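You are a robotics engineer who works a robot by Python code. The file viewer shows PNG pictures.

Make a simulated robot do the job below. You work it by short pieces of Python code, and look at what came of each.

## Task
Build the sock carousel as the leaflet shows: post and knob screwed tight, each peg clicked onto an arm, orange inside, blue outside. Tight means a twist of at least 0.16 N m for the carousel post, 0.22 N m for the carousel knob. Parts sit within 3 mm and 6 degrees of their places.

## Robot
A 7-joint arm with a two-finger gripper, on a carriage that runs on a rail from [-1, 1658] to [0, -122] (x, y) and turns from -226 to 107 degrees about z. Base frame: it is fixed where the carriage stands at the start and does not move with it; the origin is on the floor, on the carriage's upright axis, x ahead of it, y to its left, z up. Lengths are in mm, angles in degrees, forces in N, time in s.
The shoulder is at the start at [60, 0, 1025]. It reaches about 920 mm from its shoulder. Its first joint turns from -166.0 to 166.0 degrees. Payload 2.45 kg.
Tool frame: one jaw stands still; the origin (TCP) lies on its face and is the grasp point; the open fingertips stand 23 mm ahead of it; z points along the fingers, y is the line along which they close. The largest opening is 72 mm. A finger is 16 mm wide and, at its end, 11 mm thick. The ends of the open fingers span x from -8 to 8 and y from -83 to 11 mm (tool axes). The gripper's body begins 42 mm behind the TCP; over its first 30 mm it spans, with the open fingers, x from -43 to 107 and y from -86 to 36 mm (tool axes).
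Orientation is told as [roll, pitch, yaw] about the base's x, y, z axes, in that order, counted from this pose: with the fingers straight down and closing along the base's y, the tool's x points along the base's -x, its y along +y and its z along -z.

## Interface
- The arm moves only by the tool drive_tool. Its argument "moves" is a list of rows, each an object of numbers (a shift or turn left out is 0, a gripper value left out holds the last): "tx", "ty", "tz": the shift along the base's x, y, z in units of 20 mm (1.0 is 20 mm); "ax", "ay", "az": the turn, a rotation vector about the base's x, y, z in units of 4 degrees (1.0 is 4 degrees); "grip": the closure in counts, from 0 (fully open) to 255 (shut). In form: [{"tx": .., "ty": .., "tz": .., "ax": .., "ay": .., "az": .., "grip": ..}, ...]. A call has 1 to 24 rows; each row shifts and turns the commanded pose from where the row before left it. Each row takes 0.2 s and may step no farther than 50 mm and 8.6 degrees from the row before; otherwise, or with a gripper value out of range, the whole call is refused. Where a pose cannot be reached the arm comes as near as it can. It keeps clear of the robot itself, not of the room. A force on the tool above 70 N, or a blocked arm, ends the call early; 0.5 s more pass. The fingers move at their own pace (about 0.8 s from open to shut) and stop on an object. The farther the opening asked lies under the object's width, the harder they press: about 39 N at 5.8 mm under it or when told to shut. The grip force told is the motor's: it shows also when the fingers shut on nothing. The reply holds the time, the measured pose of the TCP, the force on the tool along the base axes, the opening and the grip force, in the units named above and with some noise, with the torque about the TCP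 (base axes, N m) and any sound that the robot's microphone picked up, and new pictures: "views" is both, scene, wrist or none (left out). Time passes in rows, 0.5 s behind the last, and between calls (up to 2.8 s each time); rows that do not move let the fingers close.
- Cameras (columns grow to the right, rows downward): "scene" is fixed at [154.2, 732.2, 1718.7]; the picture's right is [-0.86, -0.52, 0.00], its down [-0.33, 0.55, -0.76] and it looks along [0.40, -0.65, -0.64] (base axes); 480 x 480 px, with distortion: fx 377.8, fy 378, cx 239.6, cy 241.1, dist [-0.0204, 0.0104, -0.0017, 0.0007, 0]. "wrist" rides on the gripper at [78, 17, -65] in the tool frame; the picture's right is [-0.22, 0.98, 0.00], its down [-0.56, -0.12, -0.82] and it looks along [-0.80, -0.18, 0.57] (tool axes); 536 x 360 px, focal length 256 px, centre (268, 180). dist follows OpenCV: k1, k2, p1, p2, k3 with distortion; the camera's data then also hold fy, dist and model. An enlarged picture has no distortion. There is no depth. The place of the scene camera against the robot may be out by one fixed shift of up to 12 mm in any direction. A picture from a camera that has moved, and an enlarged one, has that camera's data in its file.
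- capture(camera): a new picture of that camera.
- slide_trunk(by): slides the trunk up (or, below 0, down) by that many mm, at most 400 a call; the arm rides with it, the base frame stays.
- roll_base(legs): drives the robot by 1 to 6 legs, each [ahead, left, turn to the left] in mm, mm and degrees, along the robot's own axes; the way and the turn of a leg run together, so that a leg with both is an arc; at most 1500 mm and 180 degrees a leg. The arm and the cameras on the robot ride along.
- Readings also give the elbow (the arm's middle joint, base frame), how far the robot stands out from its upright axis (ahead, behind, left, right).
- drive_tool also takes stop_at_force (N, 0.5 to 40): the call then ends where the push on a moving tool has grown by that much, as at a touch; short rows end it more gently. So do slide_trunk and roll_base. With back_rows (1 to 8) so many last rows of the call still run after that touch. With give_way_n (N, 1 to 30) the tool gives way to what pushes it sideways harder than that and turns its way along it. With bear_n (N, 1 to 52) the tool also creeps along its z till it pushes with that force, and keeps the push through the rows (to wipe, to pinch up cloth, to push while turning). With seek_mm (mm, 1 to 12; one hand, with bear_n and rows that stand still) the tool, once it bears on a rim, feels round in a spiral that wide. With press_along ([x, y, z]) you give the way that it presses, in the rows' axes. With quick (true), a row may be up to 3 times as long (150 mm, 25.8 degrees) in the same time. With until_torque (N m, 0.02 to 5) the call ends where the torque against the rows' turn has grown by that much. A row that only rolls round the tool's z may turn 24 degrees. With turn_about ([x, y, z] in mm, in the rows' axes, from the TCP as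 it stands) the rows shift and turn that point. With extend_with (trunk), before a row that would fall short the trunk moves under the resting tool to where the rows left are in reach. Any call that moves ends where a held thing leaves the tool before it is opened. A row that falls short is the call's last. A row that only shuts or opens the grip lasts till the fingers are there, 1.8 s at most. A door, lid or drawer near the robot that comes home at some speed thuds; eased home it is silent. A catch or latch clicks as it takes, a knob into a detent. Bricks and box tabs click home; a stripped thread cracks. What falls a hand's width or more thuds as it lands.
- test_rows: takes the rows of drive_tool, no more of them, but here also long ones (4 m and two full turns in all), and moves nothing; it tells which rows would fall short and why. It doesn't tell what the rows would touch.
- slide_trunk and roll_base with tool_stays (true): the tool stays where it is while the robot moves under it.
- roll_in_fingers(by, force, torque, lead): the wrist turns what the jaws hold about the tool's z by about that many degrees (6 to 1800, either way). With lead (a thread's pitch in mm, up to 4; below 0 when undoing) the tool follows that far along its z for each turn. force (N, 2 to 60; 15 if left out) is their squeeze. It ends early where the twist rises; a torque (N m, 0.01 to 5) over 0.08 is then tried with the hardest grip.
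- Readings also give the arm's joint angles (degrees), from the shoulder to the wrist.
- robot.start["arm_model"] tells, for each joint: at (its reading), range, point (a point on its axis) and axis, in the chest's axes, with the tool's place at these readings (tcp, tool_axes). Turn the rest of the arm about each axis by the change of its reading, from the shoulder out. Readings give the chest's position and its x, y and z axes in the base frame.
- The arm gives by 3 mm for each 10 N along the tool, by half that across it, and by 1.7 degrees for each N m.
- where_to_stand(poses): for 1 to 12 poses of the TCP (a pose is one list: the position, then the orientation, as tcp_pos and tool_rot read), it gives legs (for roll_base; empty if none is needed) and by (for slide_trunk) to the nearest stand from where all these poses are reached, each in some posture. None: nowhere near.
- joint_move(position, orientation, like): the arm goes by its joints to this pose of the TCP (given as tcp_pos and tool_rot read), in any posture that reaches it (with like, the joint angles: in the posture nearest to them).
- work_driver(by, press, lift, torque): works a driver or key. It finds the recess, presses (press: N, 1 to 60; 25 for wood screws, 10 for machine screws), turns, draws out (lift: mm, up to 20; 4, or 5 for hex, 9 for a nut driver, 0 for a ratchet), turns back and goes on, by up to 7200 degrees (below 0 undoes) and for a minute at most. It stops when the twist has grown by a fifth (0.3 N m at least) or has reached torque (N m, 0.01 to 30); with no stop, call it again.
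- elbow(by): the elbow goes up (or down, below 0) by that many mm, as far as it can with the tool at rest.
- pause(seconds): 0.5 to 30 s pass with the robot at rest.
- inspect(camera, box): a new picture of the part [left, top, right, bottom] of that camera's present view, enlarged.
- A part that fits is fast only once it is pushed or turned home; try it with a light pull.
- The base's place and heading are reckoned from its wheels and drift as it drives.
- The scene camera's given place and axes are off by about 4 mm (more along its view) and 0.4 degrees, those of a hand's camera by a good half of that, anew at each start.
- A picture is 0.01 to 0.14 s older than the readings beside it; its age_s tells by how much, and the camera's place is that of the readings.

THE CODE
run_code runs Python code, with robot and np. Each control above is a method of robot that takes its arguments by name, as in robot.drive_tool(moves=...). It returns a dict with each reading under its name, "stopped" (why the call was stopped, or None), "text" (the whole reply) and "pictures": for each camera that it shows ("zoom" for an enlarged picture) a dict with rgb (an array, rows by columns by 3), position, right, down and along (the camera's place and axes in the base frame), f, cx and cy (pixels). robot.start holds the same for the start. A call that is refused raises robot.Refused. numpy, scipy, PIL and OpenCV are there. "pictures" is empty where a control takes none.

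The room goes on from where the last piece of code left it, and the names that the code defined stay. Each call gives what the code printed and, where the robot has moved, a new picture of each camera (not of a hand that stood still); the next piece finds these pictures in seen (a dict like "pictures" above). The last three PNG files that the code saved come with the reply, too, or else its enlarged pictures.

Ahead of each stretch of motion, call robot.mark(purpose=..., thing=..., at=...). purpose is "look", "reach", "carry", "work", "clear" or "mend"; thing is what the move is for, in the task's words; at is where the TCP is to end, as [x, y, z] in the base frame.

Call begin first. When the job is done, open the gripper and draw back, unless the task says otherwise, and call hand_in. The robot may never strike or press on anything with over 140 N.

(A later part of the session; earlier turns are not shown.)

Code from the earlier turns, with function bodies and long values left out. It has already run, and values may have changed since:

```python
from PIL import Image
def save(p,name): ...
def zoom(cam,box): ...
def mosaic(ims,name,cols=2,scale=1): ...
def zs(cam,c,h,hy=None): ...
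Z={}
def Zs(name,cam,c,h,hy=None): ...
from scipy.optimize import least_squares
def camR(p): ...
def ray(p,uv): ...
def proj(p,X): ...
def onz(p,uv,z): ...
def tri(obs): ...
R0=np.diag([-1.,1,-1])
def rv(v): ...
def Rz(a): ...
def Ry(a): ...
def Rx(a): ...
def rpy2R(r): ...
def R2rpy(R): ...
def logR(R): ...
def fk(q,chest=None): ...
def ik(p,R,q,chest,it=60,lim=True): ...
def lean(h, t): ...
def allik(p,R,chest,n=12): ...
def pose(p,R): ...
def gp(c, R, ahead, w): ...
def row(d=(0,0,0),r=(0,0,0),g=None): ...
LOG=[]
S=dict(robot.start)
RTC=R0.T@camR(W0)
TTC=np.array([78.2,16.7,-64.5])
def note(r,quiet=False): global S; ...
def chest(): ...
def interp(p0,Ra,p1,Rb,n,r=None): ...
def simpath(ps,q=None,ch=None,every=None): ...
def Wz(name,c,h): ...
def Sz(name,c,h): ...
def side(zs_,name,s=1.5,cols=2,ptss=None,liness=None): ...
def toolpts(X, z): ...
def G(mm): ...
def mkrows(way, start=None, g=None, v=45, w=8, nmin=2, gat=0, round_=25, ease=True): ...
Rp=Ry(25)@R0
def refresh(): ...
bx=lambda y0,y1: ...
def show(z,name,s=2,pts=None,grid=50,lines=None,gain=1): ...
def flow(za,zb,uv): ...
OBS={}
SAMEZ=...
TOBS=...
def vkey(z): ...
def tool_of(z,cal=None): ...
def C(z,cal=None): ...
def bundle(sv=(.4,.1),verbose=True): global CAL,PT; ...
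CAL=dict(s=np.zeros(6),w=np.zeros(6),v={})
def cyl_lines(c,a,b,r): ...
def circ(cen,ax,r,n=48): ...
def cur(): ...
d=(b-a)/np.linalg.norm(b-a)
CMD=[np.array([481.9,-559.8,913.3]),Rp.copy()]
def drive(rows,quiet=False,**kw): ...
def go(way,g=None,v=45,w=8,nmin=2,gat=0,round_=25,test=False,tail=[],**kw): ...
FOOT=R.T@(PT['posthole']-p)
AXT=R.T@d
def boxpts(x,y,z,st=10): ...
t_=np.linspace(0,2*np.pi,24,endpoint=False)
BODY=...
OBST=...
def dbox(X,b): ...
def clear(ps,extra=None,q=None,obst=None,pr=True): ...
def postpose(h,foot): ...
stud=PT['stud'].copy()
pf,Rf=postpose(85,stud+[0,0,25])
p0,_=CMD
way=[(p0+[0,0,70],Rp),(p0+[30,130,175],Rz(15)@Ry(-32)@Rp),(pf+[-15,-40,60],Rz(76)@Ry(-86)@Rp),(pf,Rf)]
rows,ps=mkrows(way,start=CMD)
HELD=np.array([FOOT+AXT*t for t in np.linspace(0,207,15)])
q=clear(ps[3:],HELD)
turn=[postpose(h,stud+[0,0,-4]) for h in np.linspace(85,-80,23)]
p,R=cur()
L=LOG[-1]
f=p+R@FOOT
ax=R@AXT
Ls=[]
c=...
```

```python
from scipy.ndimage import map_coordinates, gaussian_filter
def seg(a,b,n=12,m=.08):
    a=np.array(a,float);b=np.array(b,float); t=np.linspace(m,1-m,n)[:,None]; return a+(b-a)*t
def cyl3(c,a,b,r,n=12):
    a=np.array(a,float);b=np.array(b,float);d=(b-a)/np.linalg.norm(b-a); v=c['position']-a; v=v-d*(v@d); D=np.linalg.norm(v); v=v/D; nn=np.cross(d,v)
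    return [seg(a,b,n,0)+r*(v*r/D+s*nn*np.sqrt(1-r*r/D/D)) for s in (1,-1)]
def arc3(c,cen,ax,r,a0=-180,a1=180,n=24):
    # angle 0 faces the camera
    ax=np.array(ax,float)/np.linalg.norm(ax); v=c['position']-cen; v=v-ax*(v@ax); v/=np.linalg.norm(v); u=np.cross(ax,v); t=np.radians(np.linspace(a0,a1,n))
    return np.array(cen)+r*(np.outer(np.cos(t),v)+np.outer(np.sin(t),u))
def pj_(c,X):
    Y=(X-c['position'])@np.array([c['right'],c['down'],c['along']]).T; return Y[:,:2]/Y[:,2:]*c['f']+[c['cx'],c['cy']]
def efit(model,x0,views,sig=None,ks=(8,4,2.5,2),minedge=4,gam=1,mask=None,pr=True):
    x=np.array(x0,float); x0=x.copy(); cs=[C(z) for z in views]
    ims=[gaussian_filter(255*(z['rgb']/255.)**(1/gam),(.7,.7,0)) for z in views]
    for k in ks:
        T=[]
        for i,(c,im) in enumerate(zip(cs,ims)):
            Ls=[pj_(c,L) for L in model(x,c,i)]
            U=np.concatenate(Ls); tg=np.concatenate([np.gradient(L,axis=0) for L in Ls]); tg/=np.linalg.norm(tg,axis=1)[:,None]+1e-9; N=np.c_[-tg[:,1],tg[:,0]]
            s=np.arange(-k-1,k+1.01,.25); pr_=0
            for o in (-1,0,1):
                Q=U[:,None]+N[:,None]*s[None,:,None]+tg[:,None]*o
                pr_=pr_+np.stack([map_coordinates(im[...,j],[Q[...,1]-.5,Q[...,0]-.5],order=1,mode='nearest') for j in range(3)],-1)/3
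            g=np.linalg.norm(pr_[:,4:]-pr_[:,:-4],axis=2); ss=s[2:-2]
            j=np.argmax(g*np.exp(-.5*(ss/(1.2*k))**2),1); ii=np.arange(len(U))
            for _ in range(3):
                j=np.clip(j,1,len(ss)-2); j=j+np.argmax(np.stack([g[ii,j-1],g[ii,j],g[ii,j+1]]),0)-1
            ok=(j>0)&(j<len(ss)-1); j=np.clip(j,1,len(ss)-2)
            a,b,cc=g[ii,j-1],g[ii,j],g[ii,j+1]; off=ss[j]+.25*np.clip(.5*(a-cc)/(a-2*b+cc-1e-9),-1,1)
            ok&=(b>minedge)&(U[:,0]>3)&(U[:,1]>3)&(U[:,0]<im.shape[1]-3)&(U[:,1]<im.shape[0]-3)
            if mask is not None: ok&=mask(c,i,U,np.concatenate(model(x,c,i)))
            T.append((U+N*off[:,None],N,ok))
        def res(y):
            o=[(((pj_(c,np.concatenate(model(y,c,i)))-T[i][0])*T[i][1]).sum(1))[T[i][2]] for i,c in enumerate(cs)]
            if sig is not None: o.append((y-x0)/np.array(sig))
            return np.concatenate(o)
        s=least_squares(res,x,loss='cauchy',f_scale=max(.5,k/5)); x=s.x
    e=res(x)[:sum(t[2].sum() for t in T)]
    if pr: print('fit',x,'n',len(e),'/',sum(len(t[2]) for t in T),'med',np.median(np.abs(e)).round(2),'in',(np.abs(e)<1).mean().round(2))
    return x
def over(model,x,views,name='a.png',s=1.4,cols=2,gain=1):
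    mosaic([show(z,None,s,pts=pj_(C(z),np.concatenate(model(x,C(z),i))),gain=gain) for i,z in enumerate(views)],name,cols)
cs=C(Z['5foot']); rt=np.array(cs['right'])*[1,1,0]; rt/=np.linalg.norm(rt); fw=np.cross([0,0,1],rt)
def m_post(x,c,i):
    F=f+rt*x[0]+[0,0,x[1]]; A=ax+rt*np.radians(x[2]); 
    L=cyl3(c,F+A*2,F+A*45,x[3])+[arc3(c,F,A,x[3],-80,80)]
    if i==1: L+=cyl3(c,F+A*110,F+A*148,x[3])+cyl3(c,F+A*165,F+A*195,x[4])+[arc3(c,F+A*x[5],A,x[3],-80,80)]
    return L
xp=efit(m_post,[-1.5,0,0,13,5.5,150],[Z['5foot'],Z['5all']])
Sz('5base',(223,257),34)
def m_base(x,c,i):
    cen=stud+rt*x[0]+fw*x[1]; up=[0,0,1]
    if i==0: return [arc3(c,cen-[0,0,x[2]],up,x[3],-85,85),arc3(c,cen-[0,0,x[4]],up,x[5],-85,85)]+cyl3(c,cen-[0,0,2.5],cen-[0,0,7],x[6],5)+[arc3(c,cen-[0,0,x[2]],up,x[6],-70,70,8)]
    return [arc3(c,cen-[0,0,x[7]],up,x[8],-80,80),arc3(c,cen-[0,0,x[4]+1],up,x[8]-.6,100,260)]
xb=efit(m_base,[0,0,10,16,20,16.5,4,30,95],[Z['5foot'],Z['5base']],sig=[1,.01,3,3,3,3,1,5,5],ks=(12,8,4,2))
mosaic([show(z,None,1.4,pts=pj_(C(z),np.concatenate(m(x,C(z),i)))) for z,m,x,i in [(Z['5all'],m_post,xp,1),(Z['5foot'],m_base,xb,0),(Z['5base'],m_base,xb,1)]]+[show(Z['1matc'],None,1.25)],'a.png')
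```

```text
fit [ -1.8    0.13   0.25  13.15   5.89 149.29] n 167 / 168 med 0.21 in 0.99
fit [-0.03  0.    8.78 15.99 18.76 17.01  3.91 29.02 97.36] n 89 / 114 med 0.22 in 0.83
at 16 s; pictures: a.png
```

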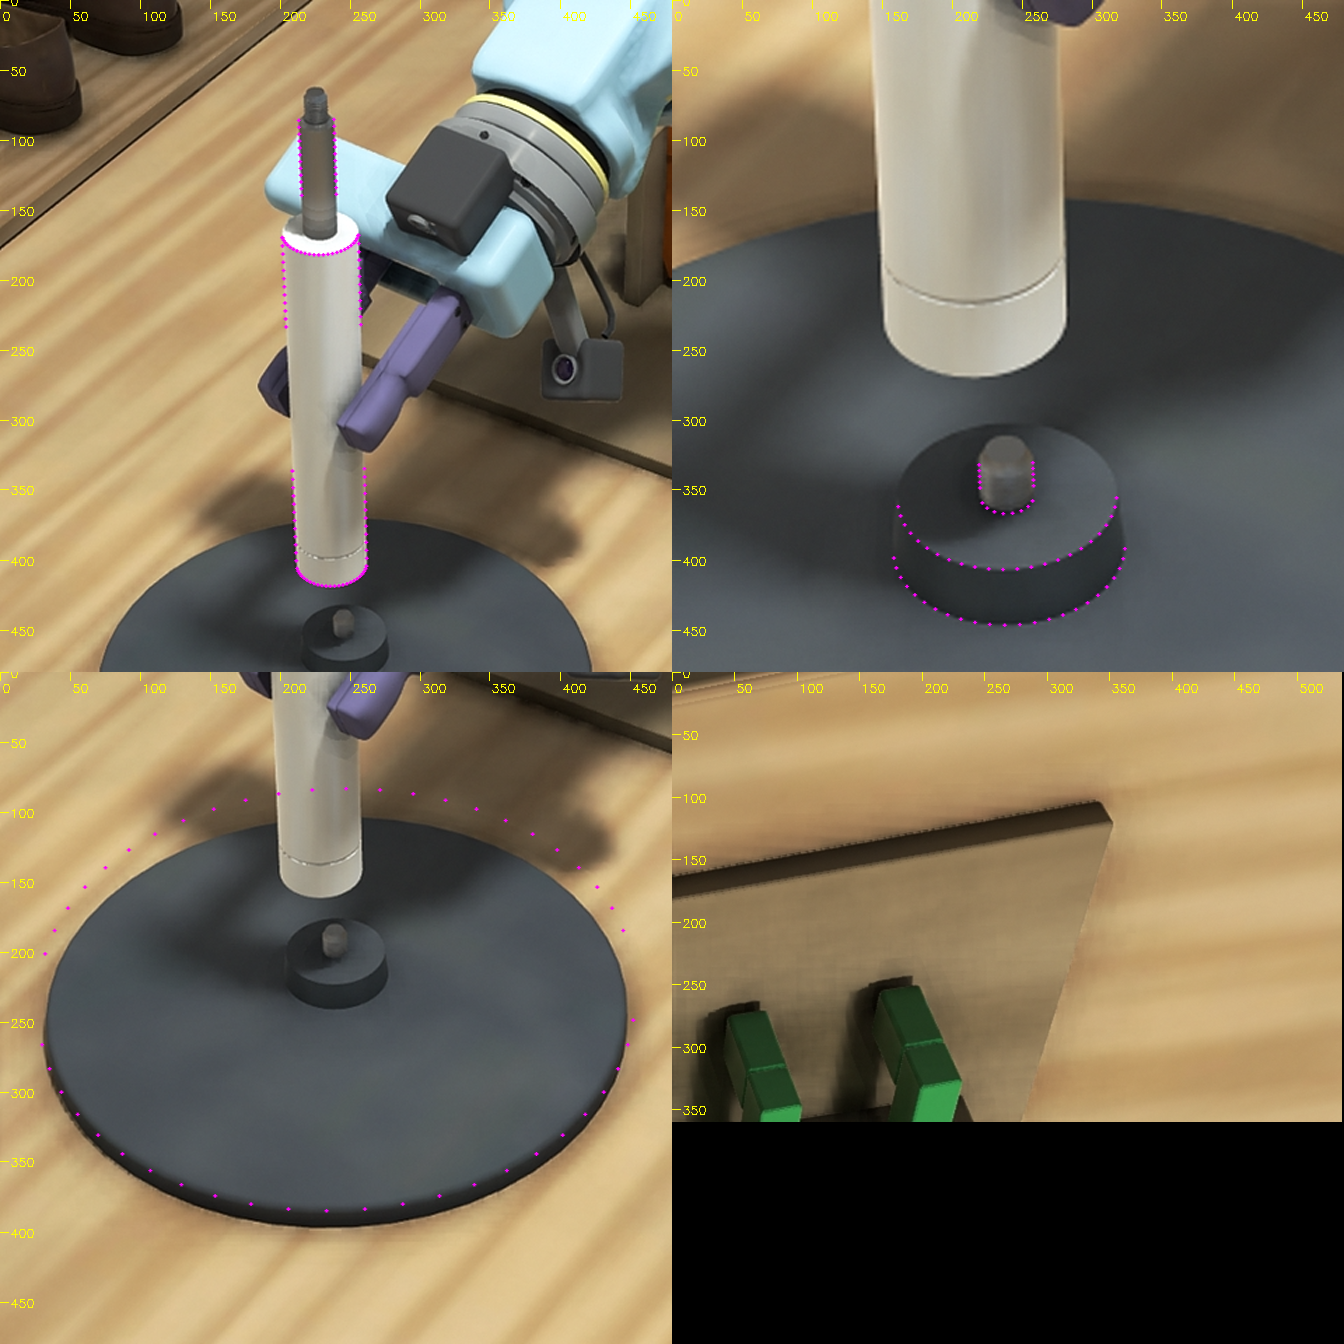

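```python
def dummy(): Image.fromarray(np.zeros((8,8,3),np.uint8)).save('a.png')
F5=f+rt*xp[0]+[0,0,xp[1]]; A5=ax+rt*np.radians(xp[2])
TOBS.append((list(FOOT+AXT*75),Z['5all'],tuple(pj_(C(Z['5all']),np.array([F5+A5*74.7]))[0]),Z['5post'],.4))
Sz('smatc',(325,253),8); Sz('smatc3',(222,217),8)
side([Z['smatc'],Z['smatc3']],'a.png',1)
```

```text
at 16 s; pictures: a.png
```

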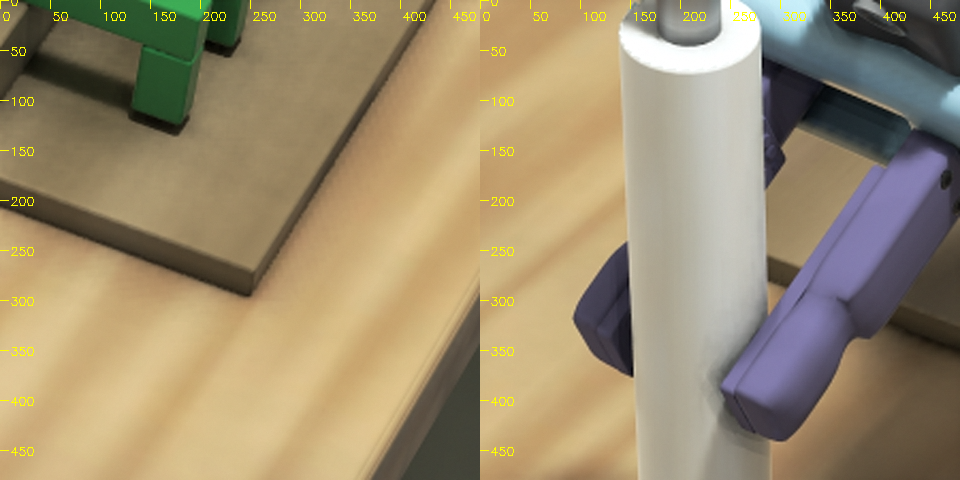

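```python
OBS['matc2']=[(Z['smatc'],(253.5,270.5)),(Z['1matc'],(352.5,120))]
OBS['matc2b']=[(Z['smatc'],(250,296)),(Z['1matc'],(341.8,103))]
SAMEZ.append(['matcorner','matc2'])
sd=bundle(verbose=False)
for n in ['stud','matcorner','matc2','matc2b','hub','wash','knob','armend0','armrid0','o0','o5']: print(n,PT[n])
for k,v in CAL['v'].items(): print(np.array(k),v)
stud=PT['stud'].copy()
def m_base2(x,c,i):
    cen=stud+rt*x[0]; up=[0,0,1]
    return [arc3(c,cen-[0,0,x[1]],up,x[2],-70,70),arc3(c,cen-[0,0,x[3]],up,x[2],110,160,10),arc3(c,cen-[0,0,x[3]],up,x[2],200,250,10)]
xb2=efit(m_base2,[0,35,95,30],[Z['5base']],sig=[1,5,2,5],ks=(8,4,2))
p,R=cur(); f=p+R@FOOT; ax=R@AXT
xp=efit(m_post,[-1.,0,0,13,5.5,150],[Z['5foot'],Z['5all']])
print(f,f+rt*xp[0],stud,CMD[0]-p)
over(m_base2,xb2,[Z['5base']],s=1,cols=1)
```

```text
scene [ -3.81 -13.14  -8.91  -0.03  -0.09  -0.15] +- [2.84 1.45 3.03 0.08 0.12 0.11]
wrist [-0.72  1.26 -0.08  0.05 -0.11 -0.07] +- [0.64 0.66 0.68 0.12 0.13 0.13]
stud [660.77 -23.73 919.72]
matcorner [ 381.   -621.18  887.55]
matc2 [ 380.01 -202.17  887.58]
matc2b [ 379.86 -202.35  880.59]
hub [ 371.07 -466.47  912.5 ]
wash [ 564.93 -445.27  896.75]
knob [ 673.76 -657.19  905.75]
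armend0 [ 408.46 -237.05  921.6 ]
armrid0 [ 538.85 -236.4   923.69]
o0 [ 684.51 -316.17  987.19]
o5 [ 684.85 -505.7   987.17]
[ 113.3 -371.7 1210.4] [ 0.05 -0.2  -0.07 -0.15  0.09 -0.04]
[ 439.  -546.  1004.8] [ 0.02  0.11  0.36  0.09 -0.02 -0.02]
[ 476.2 -548.9 1064.6] [-0.11 -0.03 -0.12 -0.01 -0.07 -0.  ]
[ 625.3 -123.   983.5] [ 0.05  0.14 -0.11 -0.    0.    0.  ]
fit [-0.3  38.69 94.75 31.08] n 44 / 44 med 0.3 in 0.93
fit [  0.22   0.73   0.26  13.07   5.89 148.11] n 164 / 168 med 0.2 in 0.99
[663.62 -21.19 944.97] [663.43 -21.3  944.97] [660.77 -23.73 919.72] [-1.34 -1.05 -0.66]
at 16 s; pictures: a.png
```

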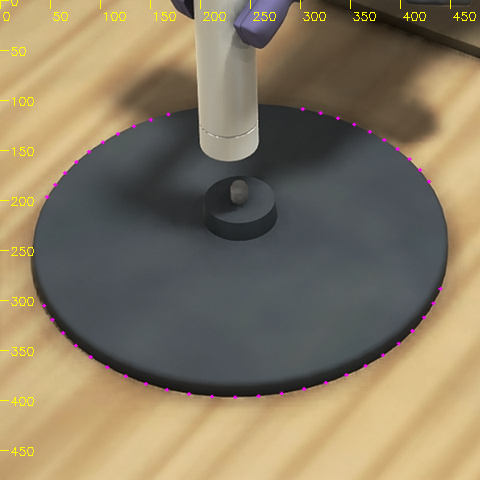

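```python
Fm=f+rt*xp[0]+fw*0.3+[0,0,.35]
tgt=CMD[0]+(stud+[0,0,3]-Fm)
Rt=rv(-logR(cur()[1]@CMD[1].T)*0)@CMD[1]
robot.mark(purpose='carry',thing='carousel post',at=tgt.tolist())
r=go([(tgt,CMD[1])],v=10,nmin=3,tail=[row()])
Sz('6foot',(223,249),14); Sz('6all',(222,221),40)
p,R=cur(); f=p+R@FOOT; ax=R@AXT
xp=efit(m_post,[0.,0,0,13,5.9,149],[Z['6foot'],Z['6all']])
print(f,f+rt*xp[0]-stud,np.degrees(ax[:2]))
over(m_post,xp,[Z['6foot']],s=1.2,cols=1)
```

```text
t 17.2 p [647.3, -35.1, 1003.9] rot [-0.1, -65.0, 85.3] F [0.0, -0.3, -0.9] T [0.01, 0.04, -0.01] w 24.7 38.8 q [14, 71, 74, 87, -15, 51, -97] joints allow a turn about the tool's z of: [360.0, -100.0]
   rows 4 err [-0.03  0.12  0.15] [-0.02 -0.04  0.14]
fit [ -0.41   1.06   0.25  13.04   5.89 148.13] n 166 / 168 med 0.2 in 0.99
[659.42 -24.41 921.83] [-1.   -0.48  2.12] [-0.02 -0.  ]
at 17 s; pictures: scene, wrist, a.png
```

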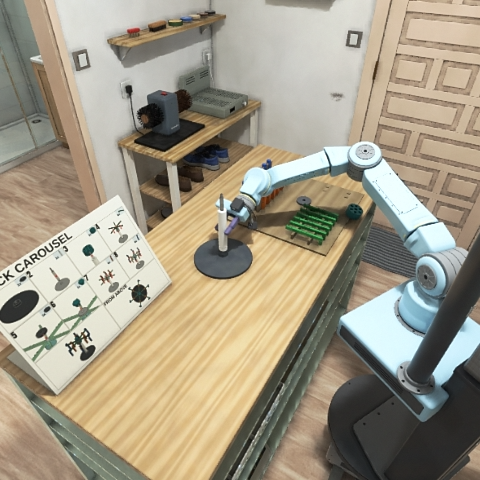

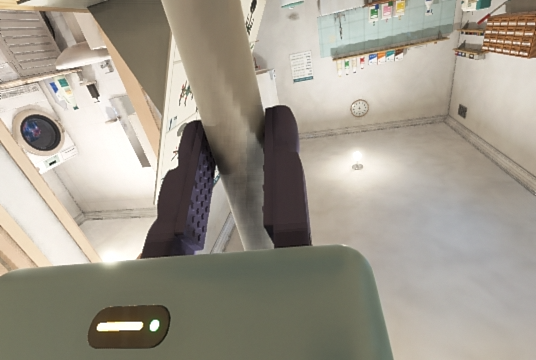

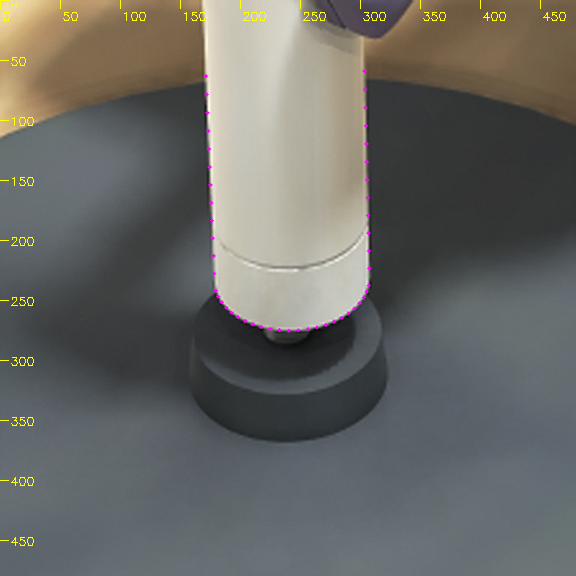

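```python
robot.mark(purpose='carry',thing='carousel post',at=(CMD[0]+[1,.5,-5]).tolist())
r=drive([row([1.0,.45,-.5]),row([0,0,-1.5]),row([0,0,-1.5]),row([0,0,-1]),row([0,0,-1]),row([0,0,-1]),row([0,0,-1]),row([0,0,-1])],stop_at_force=3)
p,R=cur(); print(p+R@FOOT-stud)
Sz('7foot',(223,249),14); f=p+R@FOOT; ax=R@AXT
xp=efit(m_post,[0.,0,0,13,5.9,149],[Z['7foot']],sig=[3,3,.1,.1,.1,.1]); over(m_post,xp,[Z['7foot']],s=1,cols=1)
```

```text
t 19.4 p [648.2, -37.6, 997.7] rot [-0.1, -64.9, 85.0] F [4.5, -0.7, -2.7] T [-0.02, 0.08, -0.05] w 24.7 39.2 q [14, 72, 74, 87, -15, 50, -97] joints allow a turn about the tool's z of: [360.0, -100.0] | stopped in row 8: the force on the tool changed by as much as was asked; the commanded pose now lies on the row's line, as far along as the tool got
[ 0.22 -2.76 -3.98]
fit [ -1.3   -1.04   0.13  13.02   5.9  149.  ] n 48 / 48 med 0.13 in 1.0
at 19 s; pictures: scene, wrist, a.png
```

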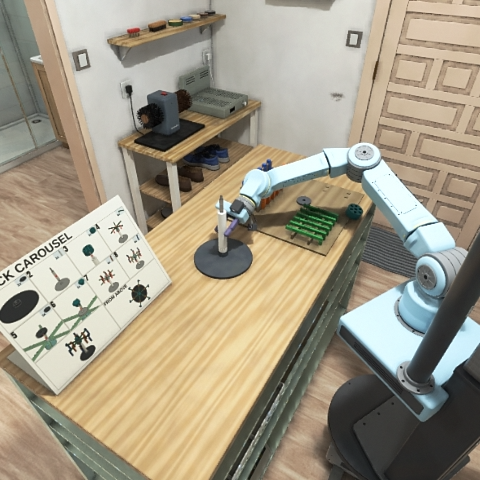

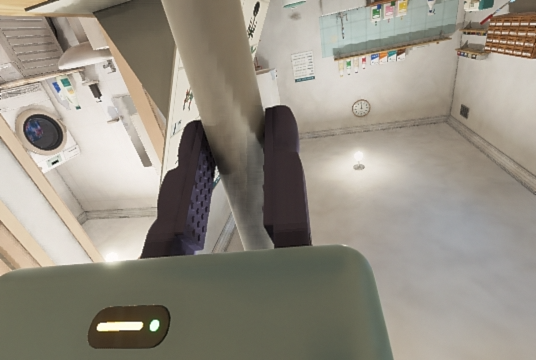

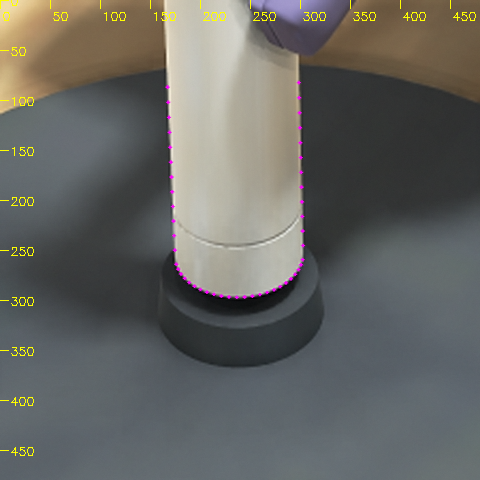

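```python
L=LOG[-1]; print(L['p'],L['cp']-L['cR']@RTC.T@TTC)
robot.mark(purpose='work',thing='carousel post',at=(CMD[0]+[0.5,0,-1]).tolist())
r=drive([row([0.5,0,-1.0]),row(),row(),row()])
p,R=cur(); print(p+R@FOOT-stud)
```

```text
[648.2 -37.6 997.7] [646.83 -38.07 998.54]
t 20.2 p [648.4, -37.7, 997.7] rot [-0.1, -65.0, 85.4] F [-0.1, 1.0, -0.1] T [-0.01, -0.01, 0.01] w 24.7 38.9 q [14, 72, 74, 87, -15, 51, -98] mean force: [0.33, -0.68, -0.31] | joints allow a turn about the tool's z of: [360.0, -100.0]
[ 0.5  -1.94 -4.31]
at 20 s; pictures: scene, wrist
```

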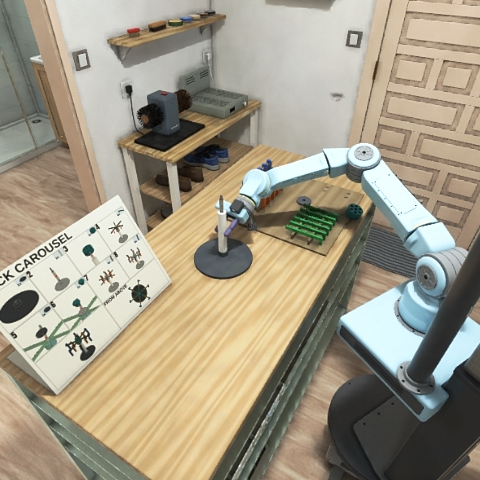

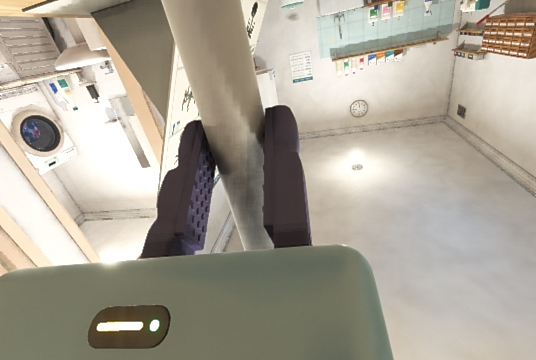

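```python
def turnrows(axis_pt,ang,dz,n,start=None):
    p,R=start or CMD; rows=[]; pp=p.copy()
    for k in range(1,n+1):
        s=k/n; s=s-0.35*np.sin(2*np.pi*s)/(2*np.pi); Q=Rz(ang*s); pn=axis_pt+Q@(p-axis_pt)+[0,0,dz*s]; Rn=Q@R
        rows.append(row(pn-pp,logR(Rn@(R if k==1 else Rl).T))); pp=pn; Rl=Rn
    return rows
axp=CMD[0]+CMD[1]@(FOOT+AXT*75)
rows=[row([0,0,-0.8])]+turnrows(axp,-95,-0.35,21)+[row(),row()]
print(robot.test_rows(moves=rows)['text'])
robot.mark(purpose='work',thing='carousel post',at=(axp+Rz(-95)@(CMD[0]-axp)).tolist())
r=drive(rows,stop_at_force=14)
p,R=cur(); print(p+R@FOOT-stud)
```

```text
every row is in reach
t 25.2 p [650.8, -11.2, 997.5] rot [-0.2, -65.2, -9.3] F [1.4, 1.3, 1.9] T [-0.14, -0.09, 0.08] w 24.7 38.9 q [-11, 49, 54, 114, 69, -78, -31] mean force: [1.16, 2.33, 2.77] | joints allow a turn about the tool's z of: [250.0, -150.0]
[ 0.32 -1.48 -4.37]
at 25 s; pictures: scene, wrist
```

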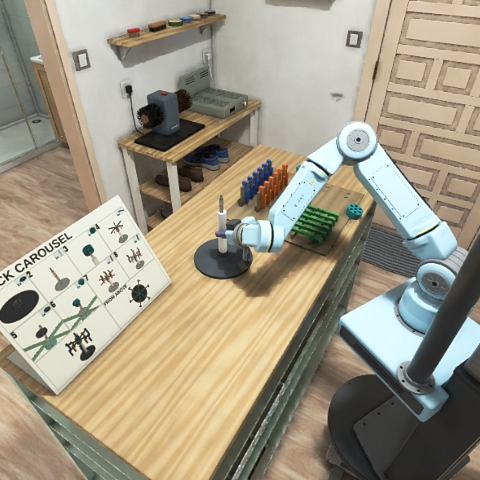

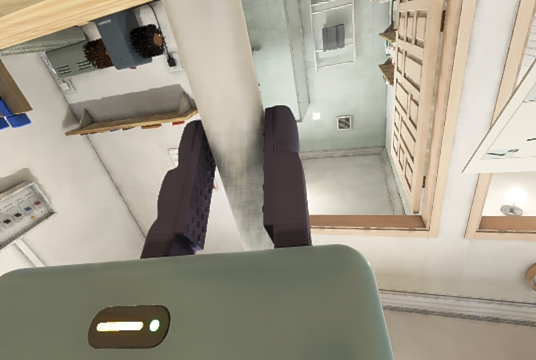

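```python
robot.mark(purpose='work',thing='carousel post',at=(CMD[0]+[0,0,2]).tolist())
r=drive([row([0.1,0.3,1.8]),row(),row(),row()])
p,R=cur(); print(p+R@FOOT-stud)
```

```text
t 26.1 p [650.8, -11.2, 997.5] rot [-0.2, -65.2, -9.3] F [0.5, 0.4, 0.6] T [-0.22, -0.11, 0.02] w 24.7 38.8 q [-11, 49, 54, 114, 69, -78, -31] mean force: [0.32, 1.07, 0.27] | joints allow a turn about the tool's z of: [250.0, -150.0]
[ 0.31 -1.47 -4.35]
at 26 s; pictures: scene, wrist
```

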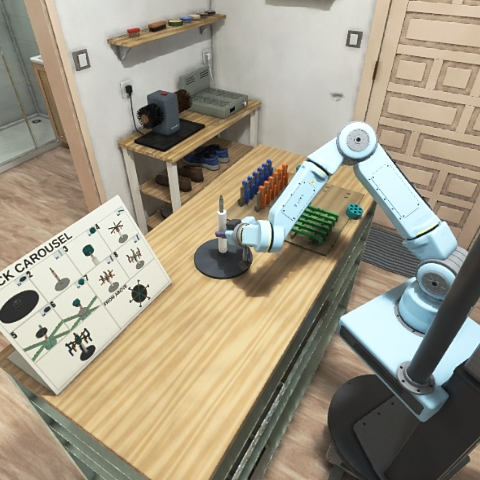

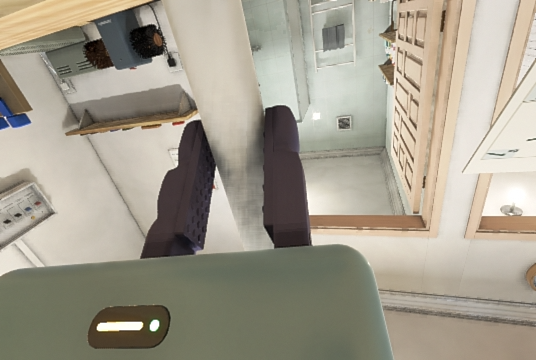

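```python
robot.mark(purpose='work',thing='carousel post',at=(CMD[0]+[0,0,2]).tolist())
r=drive([row([0,0,2.0]),row(),row(),row()])
p,R=cur(); print(p+R@FOOT-stud,CMD[0]-p)
```

```text
t 27.0 p [650.9, -11.2, 997.5] rot [0.0, -65.0, -9.5] F [-1.4, 0.8, -7.6] T [-0.16, -0.1, 0.06] w 24.7 38.8 q [-11, 49, 54, 114, 69, -77, -31] mean force: [-1.7, 0.36, -7.59] | joints allow a turn about the tool's z of: [250.0, -150.0]
[-0.06 -0.65 -5.05] [ 1.02 -1.69  2.7 ]
at 27 s; pictures: scene, wrist
```

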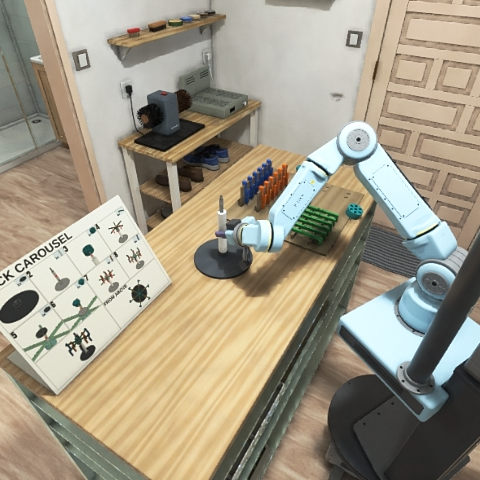

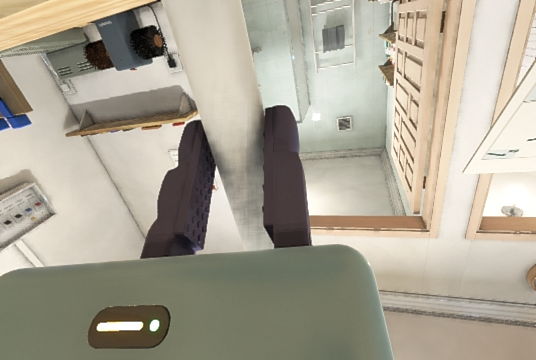

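```python
AX=np.array([661.2,-25.2])
robot.mark(purpose='clear',thing='carousel post',at=(CMD[0]+[0,8,-2]).tolist())
p0,Ra=CMD[0]+[0,0,-2],CMD[1].copy()
rows=[row([0,0,-2]),row(g=G(44)),row()]
st=[p0,Ra]
def overpost(z,t,w=44,yaw=-10,ahead=13):
    R=Rz(yaw)@Ry(-t)@R0; return gp([AX[0],AX[1],z],R,ahead,w),R
way=[(p0+Ra[:,1]*9+[0,0,4],Ra),overpost(1060,58),overpost(1098,40),overpost(1100,12),overpost(1092,0,w=20)]
r2,ps=mkrows(way,start=st,v=35,w=7,round_=12); rows+=r2+[row()]
print(len(rows)); simpath(ps,every=2)
post_pts=np.array([[AX[0],AX[1],z] for z in np.linspace(915,1122,30)])
print(min(np.linalg.norm((BODY@R.T+p)[:,None]-post_pts[None],axis=2).min() for p,R in ps))
print(robot.test_rows(moves=rows)['text'])
```

```text
16
   0 [-12.  47.  55. 112.  73. -76. -34.] 0.0 0.0 maxstep 4
   2 [ -9.  41.  60. 105.  90. -65. -56.] 0.0 0.0 maxstep 12
   4 [ -7.  40.  64.  95. 115. -66. -79.] 0.0 0.0 maxstep 13
   6 [ -8.  44.  66.  84. 135. -77. -92.] 0.0 0.0 maxstep 10
   8 [-12.  48.  66.  71. 153. -92. -97.] 0.0 0.0 maxstep 9
   10 [ -13.   54.   70.   61.  164. -110.  -94.] 0.0 0.0 maxstep 10
   11 [ -13.   58.   76.   58.  164. -118.  -89.] 0.0 0.0 maxstep 8
23.203784849708665
every row is in reach
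at 27 s; pictures: scene, wrist
```

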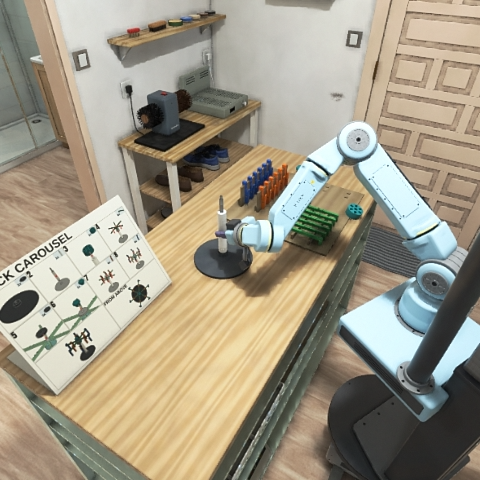

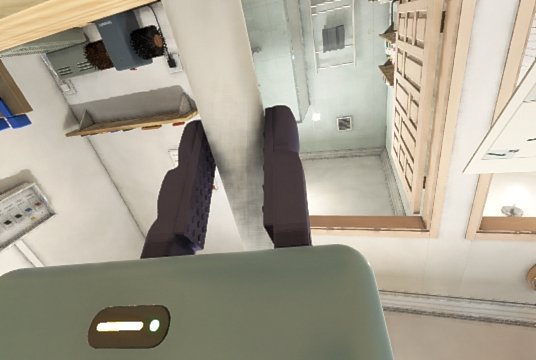

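```python
q=np.array(S['joint angles']); _,_,pts,axs=fk(q,chest()); print('forearm',axs[4],pts[3])
for nm,vs in dict(a=[(1060,60,25),(1098,50,55),(1100,25,60),(1092,0,55)],b=[(1060,62,30),(1098,58,62),(1100,30,72),(1092,0,65)],c=[(1060,66,30),(1098,66,65),(1100,35,80),(1092,0,70)]).items():
    way=[(p0+Ra[:,1]*9+[0,0,4],Ra)]+[overpost(z,t,yaw=y,w=44 if t else 20) for z,t,y in vs]
    r2,ps=mkrows(way,start=st,v=35,w=7.5,round_=12); print(nm,len(r2)); simpath(ps,every=3)
```

```text
forearm [ 0.26  0.69 -0.67] [ 369.83 -209.68 1274.51]
a 18
   0 [-10.  48.  55. 114.  69. -75. -34.] 0.0 0.0 maxstep 3
   3 [  3.  45.  64. 115.  54. -47. -56.] 0.0 0.0 maxstep 10
   6 [  8.  38.  60. 110.  50.  -9. -82.] 0.0 0.0 maxstep 15
   9 [ -2.  31.  39.  98.  31.  33. -90.] 0.0 0.0 maxstep 16
   12 [-20.  30.  20.  85.   1.  57. -75.] 0.0 0.0 maxstep 11
   15 [-33.  36.  10.  69. -23.  82. -68.] 0.0 0.0 maxstep 9
   17 [-37.  39.   6.  62. -32.  94. -69.] 0.0 0.0 maxstep 8
b 20
   0 [-10.  48.  55. 114.  68. -75. -34.] 0.0 0.0 maxstep 2
   3 [  3.  46.  64. 116.  51. -48. -52.] 0.0 0.0 maxstep 10
   6 [ 13.  44.  68. 112.  38. -15. -72.] 0.0 0.0 maxstep 12
   9 [ 13.  42.  62. 102.  24.  21. -87.] 0.0 0.0 maxstep 12
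   12 [  0.  36.  46.  89.   4.  49. -84.] 0.0 0.0 maxstep 11
   15 [-15.  35.  32.  77. -19.  71. -78.] 0.0 0.0 maxstep 8
   18 [-28.  39.  21.  65. -39.  91. -73.] 0.0 0.0 maxstep 7
   19 [-30.  40.  20.  63. -41.  95. -74.] 0.0 0.0 maxstep 3
c 21
   0 [-10.  48.  55. 114.  68. -75. -34.] 0.0 0.0 maxstep 2
   3 [  4.  47.  64. 117.  46. -49. -49.] 0.0 0.0 maxstep 9
   6 [ 15.  49.  72. 113.  27. -18. -65.] 0.0 0.0 maxstep 11
   9 [ 19.  53.  75. 103.  11.  17. -80.] 0.0 0.0 maxstep 12
   12 [ 10.  45.  63.  90.  -4.  47. -84.] 0.0 0.0 maxstep 12
   15 [ -3.  41.  50.  78. -22.  70. -83.] 0.0 0.0 maxstep 9
   18 [-19.  40.  35.  68. -41.  87. -75.] 0.0 0.0 maxstep 6
   20 [-25.  42.  30.  63. -49.  96. -75.] 0.0 0.0 maxstep 6
at 27 s; pictures: none, as the robot has not moved
```

```python
way=[(p0+Ra[:,1]*12+[0,0,4],Ra)]+[overpost(z,t,yaw=y,w=52 if t else 20) for z,t,y in [(1060,60,25),(1098,50,55),(1100,25,60),(1092,0,55)]]
r2,ps=mkrows(way,start=st,v=35,w=7.5,round_=12)
r2[-3]['grip']=G(24)
rows=[row([0,0,-2]),row(g=G(54)),row()]+r2+[row()]
print(len(rows),min(np.linalg.norm((BODY@R.T+p)[:,None]-post_pts[None],axis=2).min() for p,R in ps))
robot.mark(purpose='reach',thing='carousel post',at=ps[-1][0].tolist())
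r=drive(rows); p,R=cur(); print(p-CMD[0],logR(R@CMD[1].T))
Wz('8post',(245,100),150); Sz('8top',(221,195),20); Sz('8foot',(223,249),14)
def m_stand(x,c,i):
    F=np.array([x[0],x[1],x[2]]); A=np.array([np.radians(x[3]),np.radians(x[4]),1.])
    if i==0: return cyl3(c,F-A*110,F-A*3,13)+cyl3(c,F+A*3,F+A*14,5.9,6)+[arc3(c,F,A,13,-100,100)]
    if i==1: return cyl3(c,F-A*50,F-A*3,13)+[arc3(c,F,A,13,-90,90)]
    return cyl3(c,F-A*147,F-A*100,13)+[arc3(c,F-A*x[5],A,13,-80,80)]
x0=[AX[0],AX[1],1063.5,0,0,149]
over(m_stand,x0,[Z['8post'],Z['8top'],Z['8foot']],s=1.2)
```

```text
22 25.35725180581714
t 32.2 p [654.0, -17.6, 1106.6] rot [0.2, -0.2, 55.1] F [0.0, 0.2, 0.5] T [-0.01, -0.02, 0.01] w 23.6 0.1 q [-37, 40, 7, 61, -33, 95, -68] joints allow a turn about the tool's z of: [320.0, -110.0]
[-0.42  1.66  2.3 ] [ 0.22 -0.05  0.07]
at 32 s; pictures: scene, wrist, a.png
```

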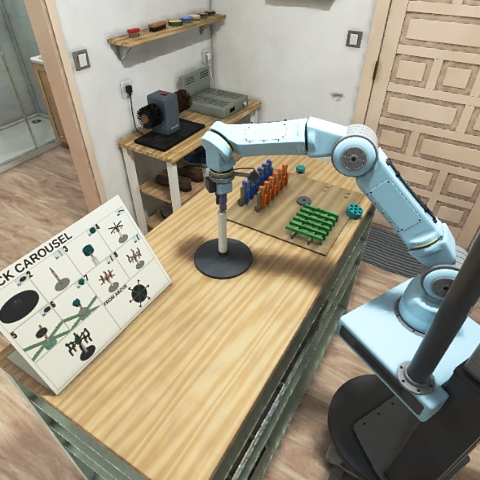

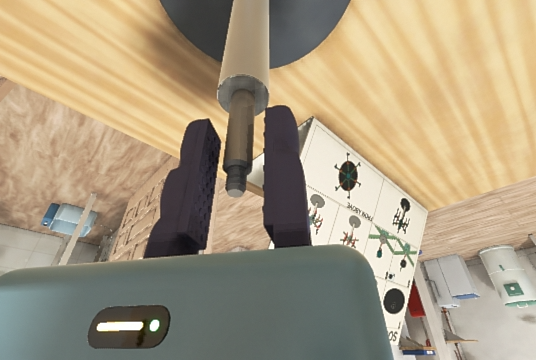

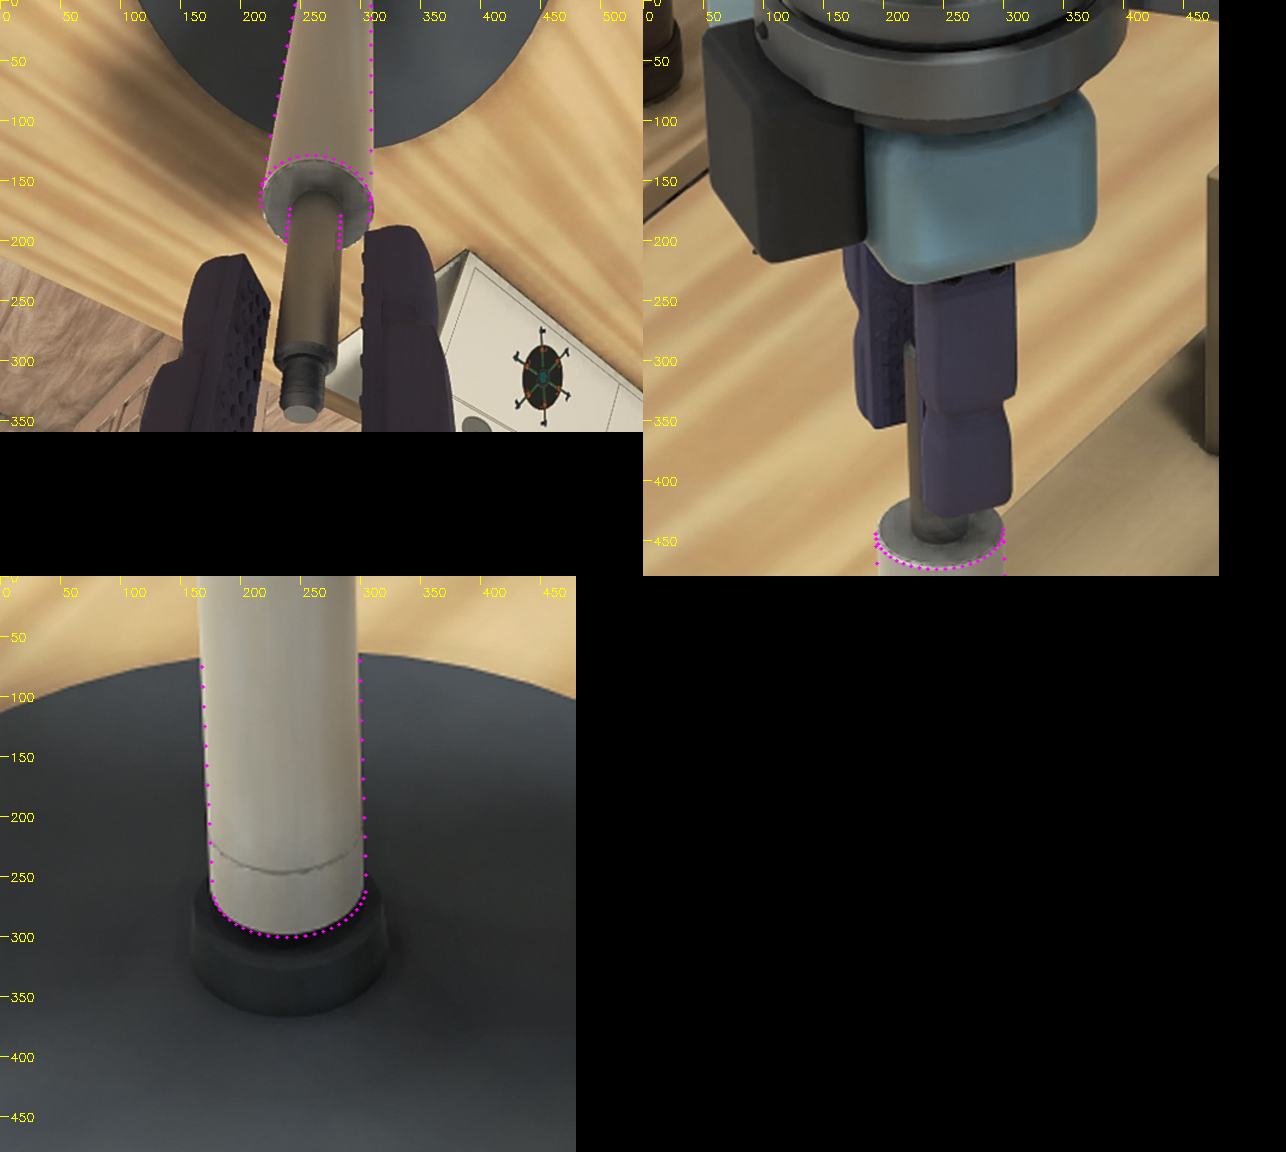

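```python
z=Z['8post']; pt,Rt=tool_of(z); p,R=cur()
Wz('8sp',(240,135),95); z=Z['8sp']
def m_sp(x,c,i):
    F=pt+Rt@x[:3]; A=Rt@np.array([np.radians(x[3]),np.radians(x[4]),-1.])
    if i==0: return cyl3(c,F-A*100,F-A*3,13)+cyl3(c,F+A*3,F+A*(x[5]-3),x[6],16)+[arc3(c,F,A,13,-100,100),arc3(c,F+A*x[7],A,x[8],100,260,12)]
    return cyl3(c,F-A*140,F-A*3,13)
a0=Rt.T@np.array([0,0,1.]); x0=list(Rt.T@(np.array([AX[0],AX[1],1063.5])-pt))+[np.degrees(a0[0]),np.degrees(a0[1]),47,5.9,57,3]; print(np.array(x0))
xs=efit(m_sp,x0,[z,Z['8post']],sig=[3,3,3,.3,.3,3,.3,3,1],gam=1.5); over(m_sp,xs,[z],s=1.8,cols=1,gain=1.3)
xw=efit(m_stand,[AX[0],AX[1],1063.5,0,0,149],[Z['8post'],Z['8top'],Z['8foot']],sig=[3,3,3,.2,.2,2]); print(R.T@(xw[:3]-p))
D=np.array([np.r_[L['R'].T@(L['cp']-L['p']),logR(L['R'].T@L['cR']@RTC.T)] for L in LOG]); print(D.mean(0),D.std(0))
```

```text
[  0.31 -12.3   44.51  -0.21  -0.04  47.     5.9   57.     3.  ]
fit [  0.98 -11.48  41.89  -0.26  -0.01  47.     5.96  55.82   2.95] n 90 / 116 med 0.17 in 0.97
fit [ 660.78  -24.75 1064.66   -0.24    0.03  149.22] n 132 / 156 med 0.32 in 0.91
[  1.15 -10.75  42.63]
[ 78.56  17.82 -64.98   0.13  -0.07   0.05] [0.69 0.98 0.85 0.09 0.08 0.04]
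at 32 s; pictures: a.png
```

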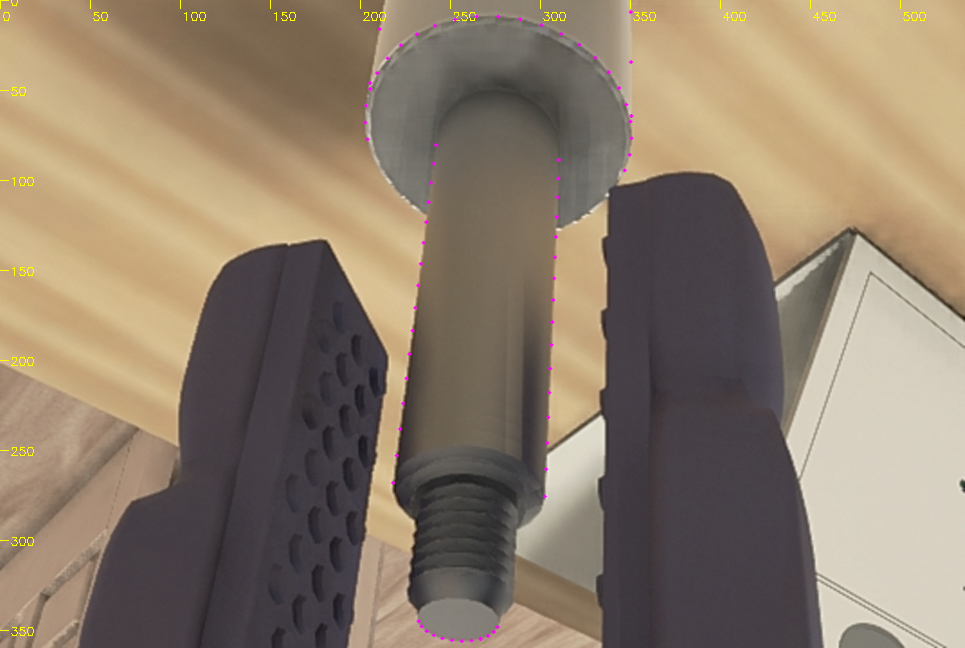

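```python
# re-base the nominal hand-eye on the mean of the log
tt=TTC+CAL['w'][:3]; Rtrue=rv(CAL['w'][3:])@RTC
U={}
for L in LOG: U[tuple(np.round(L['cp'],2))]=L
D=np.array([np.r_[L['R'].T@(L['cp']-L['p']),logR(L['R'].T@L['cR']@RTC.T)] for L in U.values()]); print(len(D),D.mean(0))
TTC=np.clip(D.mean(0)[:3],[77.6,16.6,-65.4],[78.4,17.4,-64.6]); RTC=rv(D.mean(0)[3:])@RTC
CAL['w']=np.r_[tt-TTC,logR(Rtrue@RTC.T)]; CAL['v']={}
_tp={}
def tool0(z):
    k=vkey(z)
    if k not in _tp:
        R1=camR(z)@RTC.T; p1=np.array(z['position'])-R1@TTC
        L=[L for L in LOG if tuple(np.round(L['cp'],2))==k]
        _tp[k]=((p1+L[-1]['p'])/2,rv(logR(L[-1]['R']@R1.T)/2)@R1) if L else (p1,R1)
    return _tp[k]
def tool_of(z,cal=None):
    cal=cal or CAL; p,R=tool0(z); d=cal['v'].get(vkey(z))
    if d is not None: p=p+d[:3]; R=rv(d[3:])@R
    return p,R
d=CMD[1]@np.array([0.8,-5.5,0])
robot.mark(purpose='reach',thing='carousel post',at=(CMD[0]+d).tolist())
r=drive([row(d*.6,g=G(18)),row(d*.4),row()])
Wz('9sp',(240,135),95); z=Z['9sp']; pt,Rt=tool_of(z)
xs2=efit(lambda x,c,i:[L for k,L in enumerate(m_sp(x,c,0)) if k!=9],xs+[-.8,5.5,0,0,0,0,0,0,0],[z],sig=[3,3,3,.3,.3,.01,.01,.01,.01],gam=1.5); over(m_sp,xs2,[z],s=1.3,cols=1,gain=1.3)
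```

```text
12 [ 78.56  17.82 -64.98   0.13  -0.07   0.05]
t 33.0 p [656.7, -20.6, 1105.9] rot [0.3, -0.2, 55.1] F [-0.9, 1.0, 0.3] T [-0.02, 0.02, -0.02] w 17.6 0.1 q [-36, 40, 7, 60, -33, 95, -69] joints allow a turn about the tool's z of: [320.0, -110.0]
fit [-0.67 -5.54 42.13 -0.26 -0.02 47.    5.96 55.82  2.95] n 58 / 92 med 0.18 in 0.95
at 33 s; pictures: scene, wrist, a.png
```

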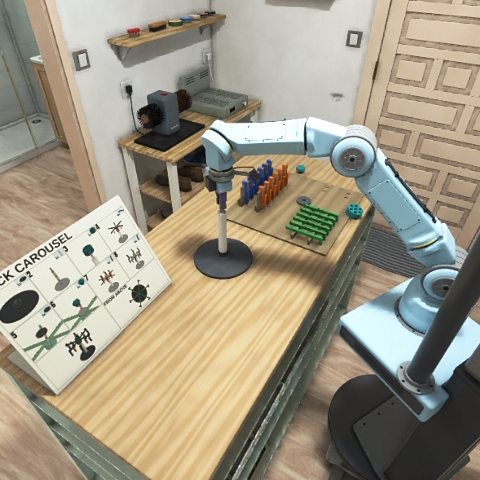

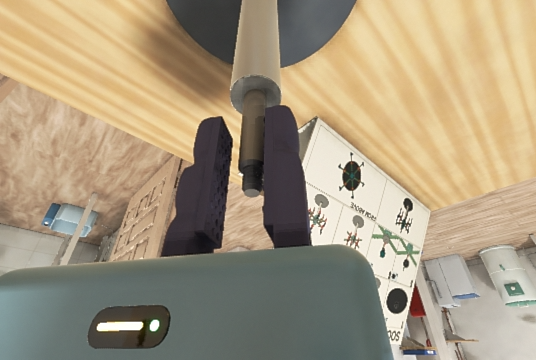

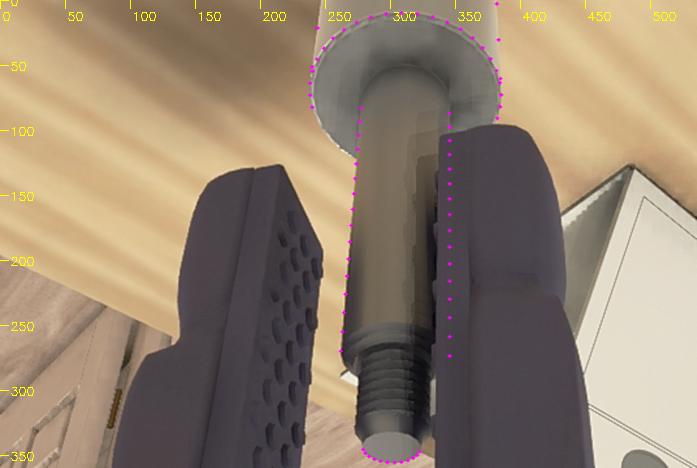

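```python
d=CMD[1]@np.array([-0.45,0.1,0])
r=drive([row(d,g=G(10))])
robot.mark(purpose='work',thing='carousel post',at=(CMD[0]+[0,0,-4]).tolist())
r=note(robot.roll_in_fingers(by=1800,force=15,torque=0.22,lead=1.25)); CMD[:]=cur()
Sz('10foot',(223,249),14); show(Z['10foot'],'a.png',1)
```

```text
t 33.7 p [656.8, -20.4, 1105.9] rot [0.1, 0.0, 55.0] F [-1.3, -3.0, 0.3] T [0.02, 0.03, -0.01] w 11.2 8.1 q [-36, 40, 7, 60, -33, 96, -69] joints allow a turn about the tool's z of: [320.0, -110.0]
t 61.6 p [656.8, -26.6, 1106.8] rot [0.2, 0.1, 115.2] F [-0.4, -1.0, -1.0] T [0.02, 0.03, 0.01] w 10.8 38.6 q [-68, 65, -93, 60, 21, 132, 174] fingers rolled: 344.0 | strokes: 5 | stopped: the arm has no room for the strokes
at 62 s; pictures: scene, wrist, a.png
```

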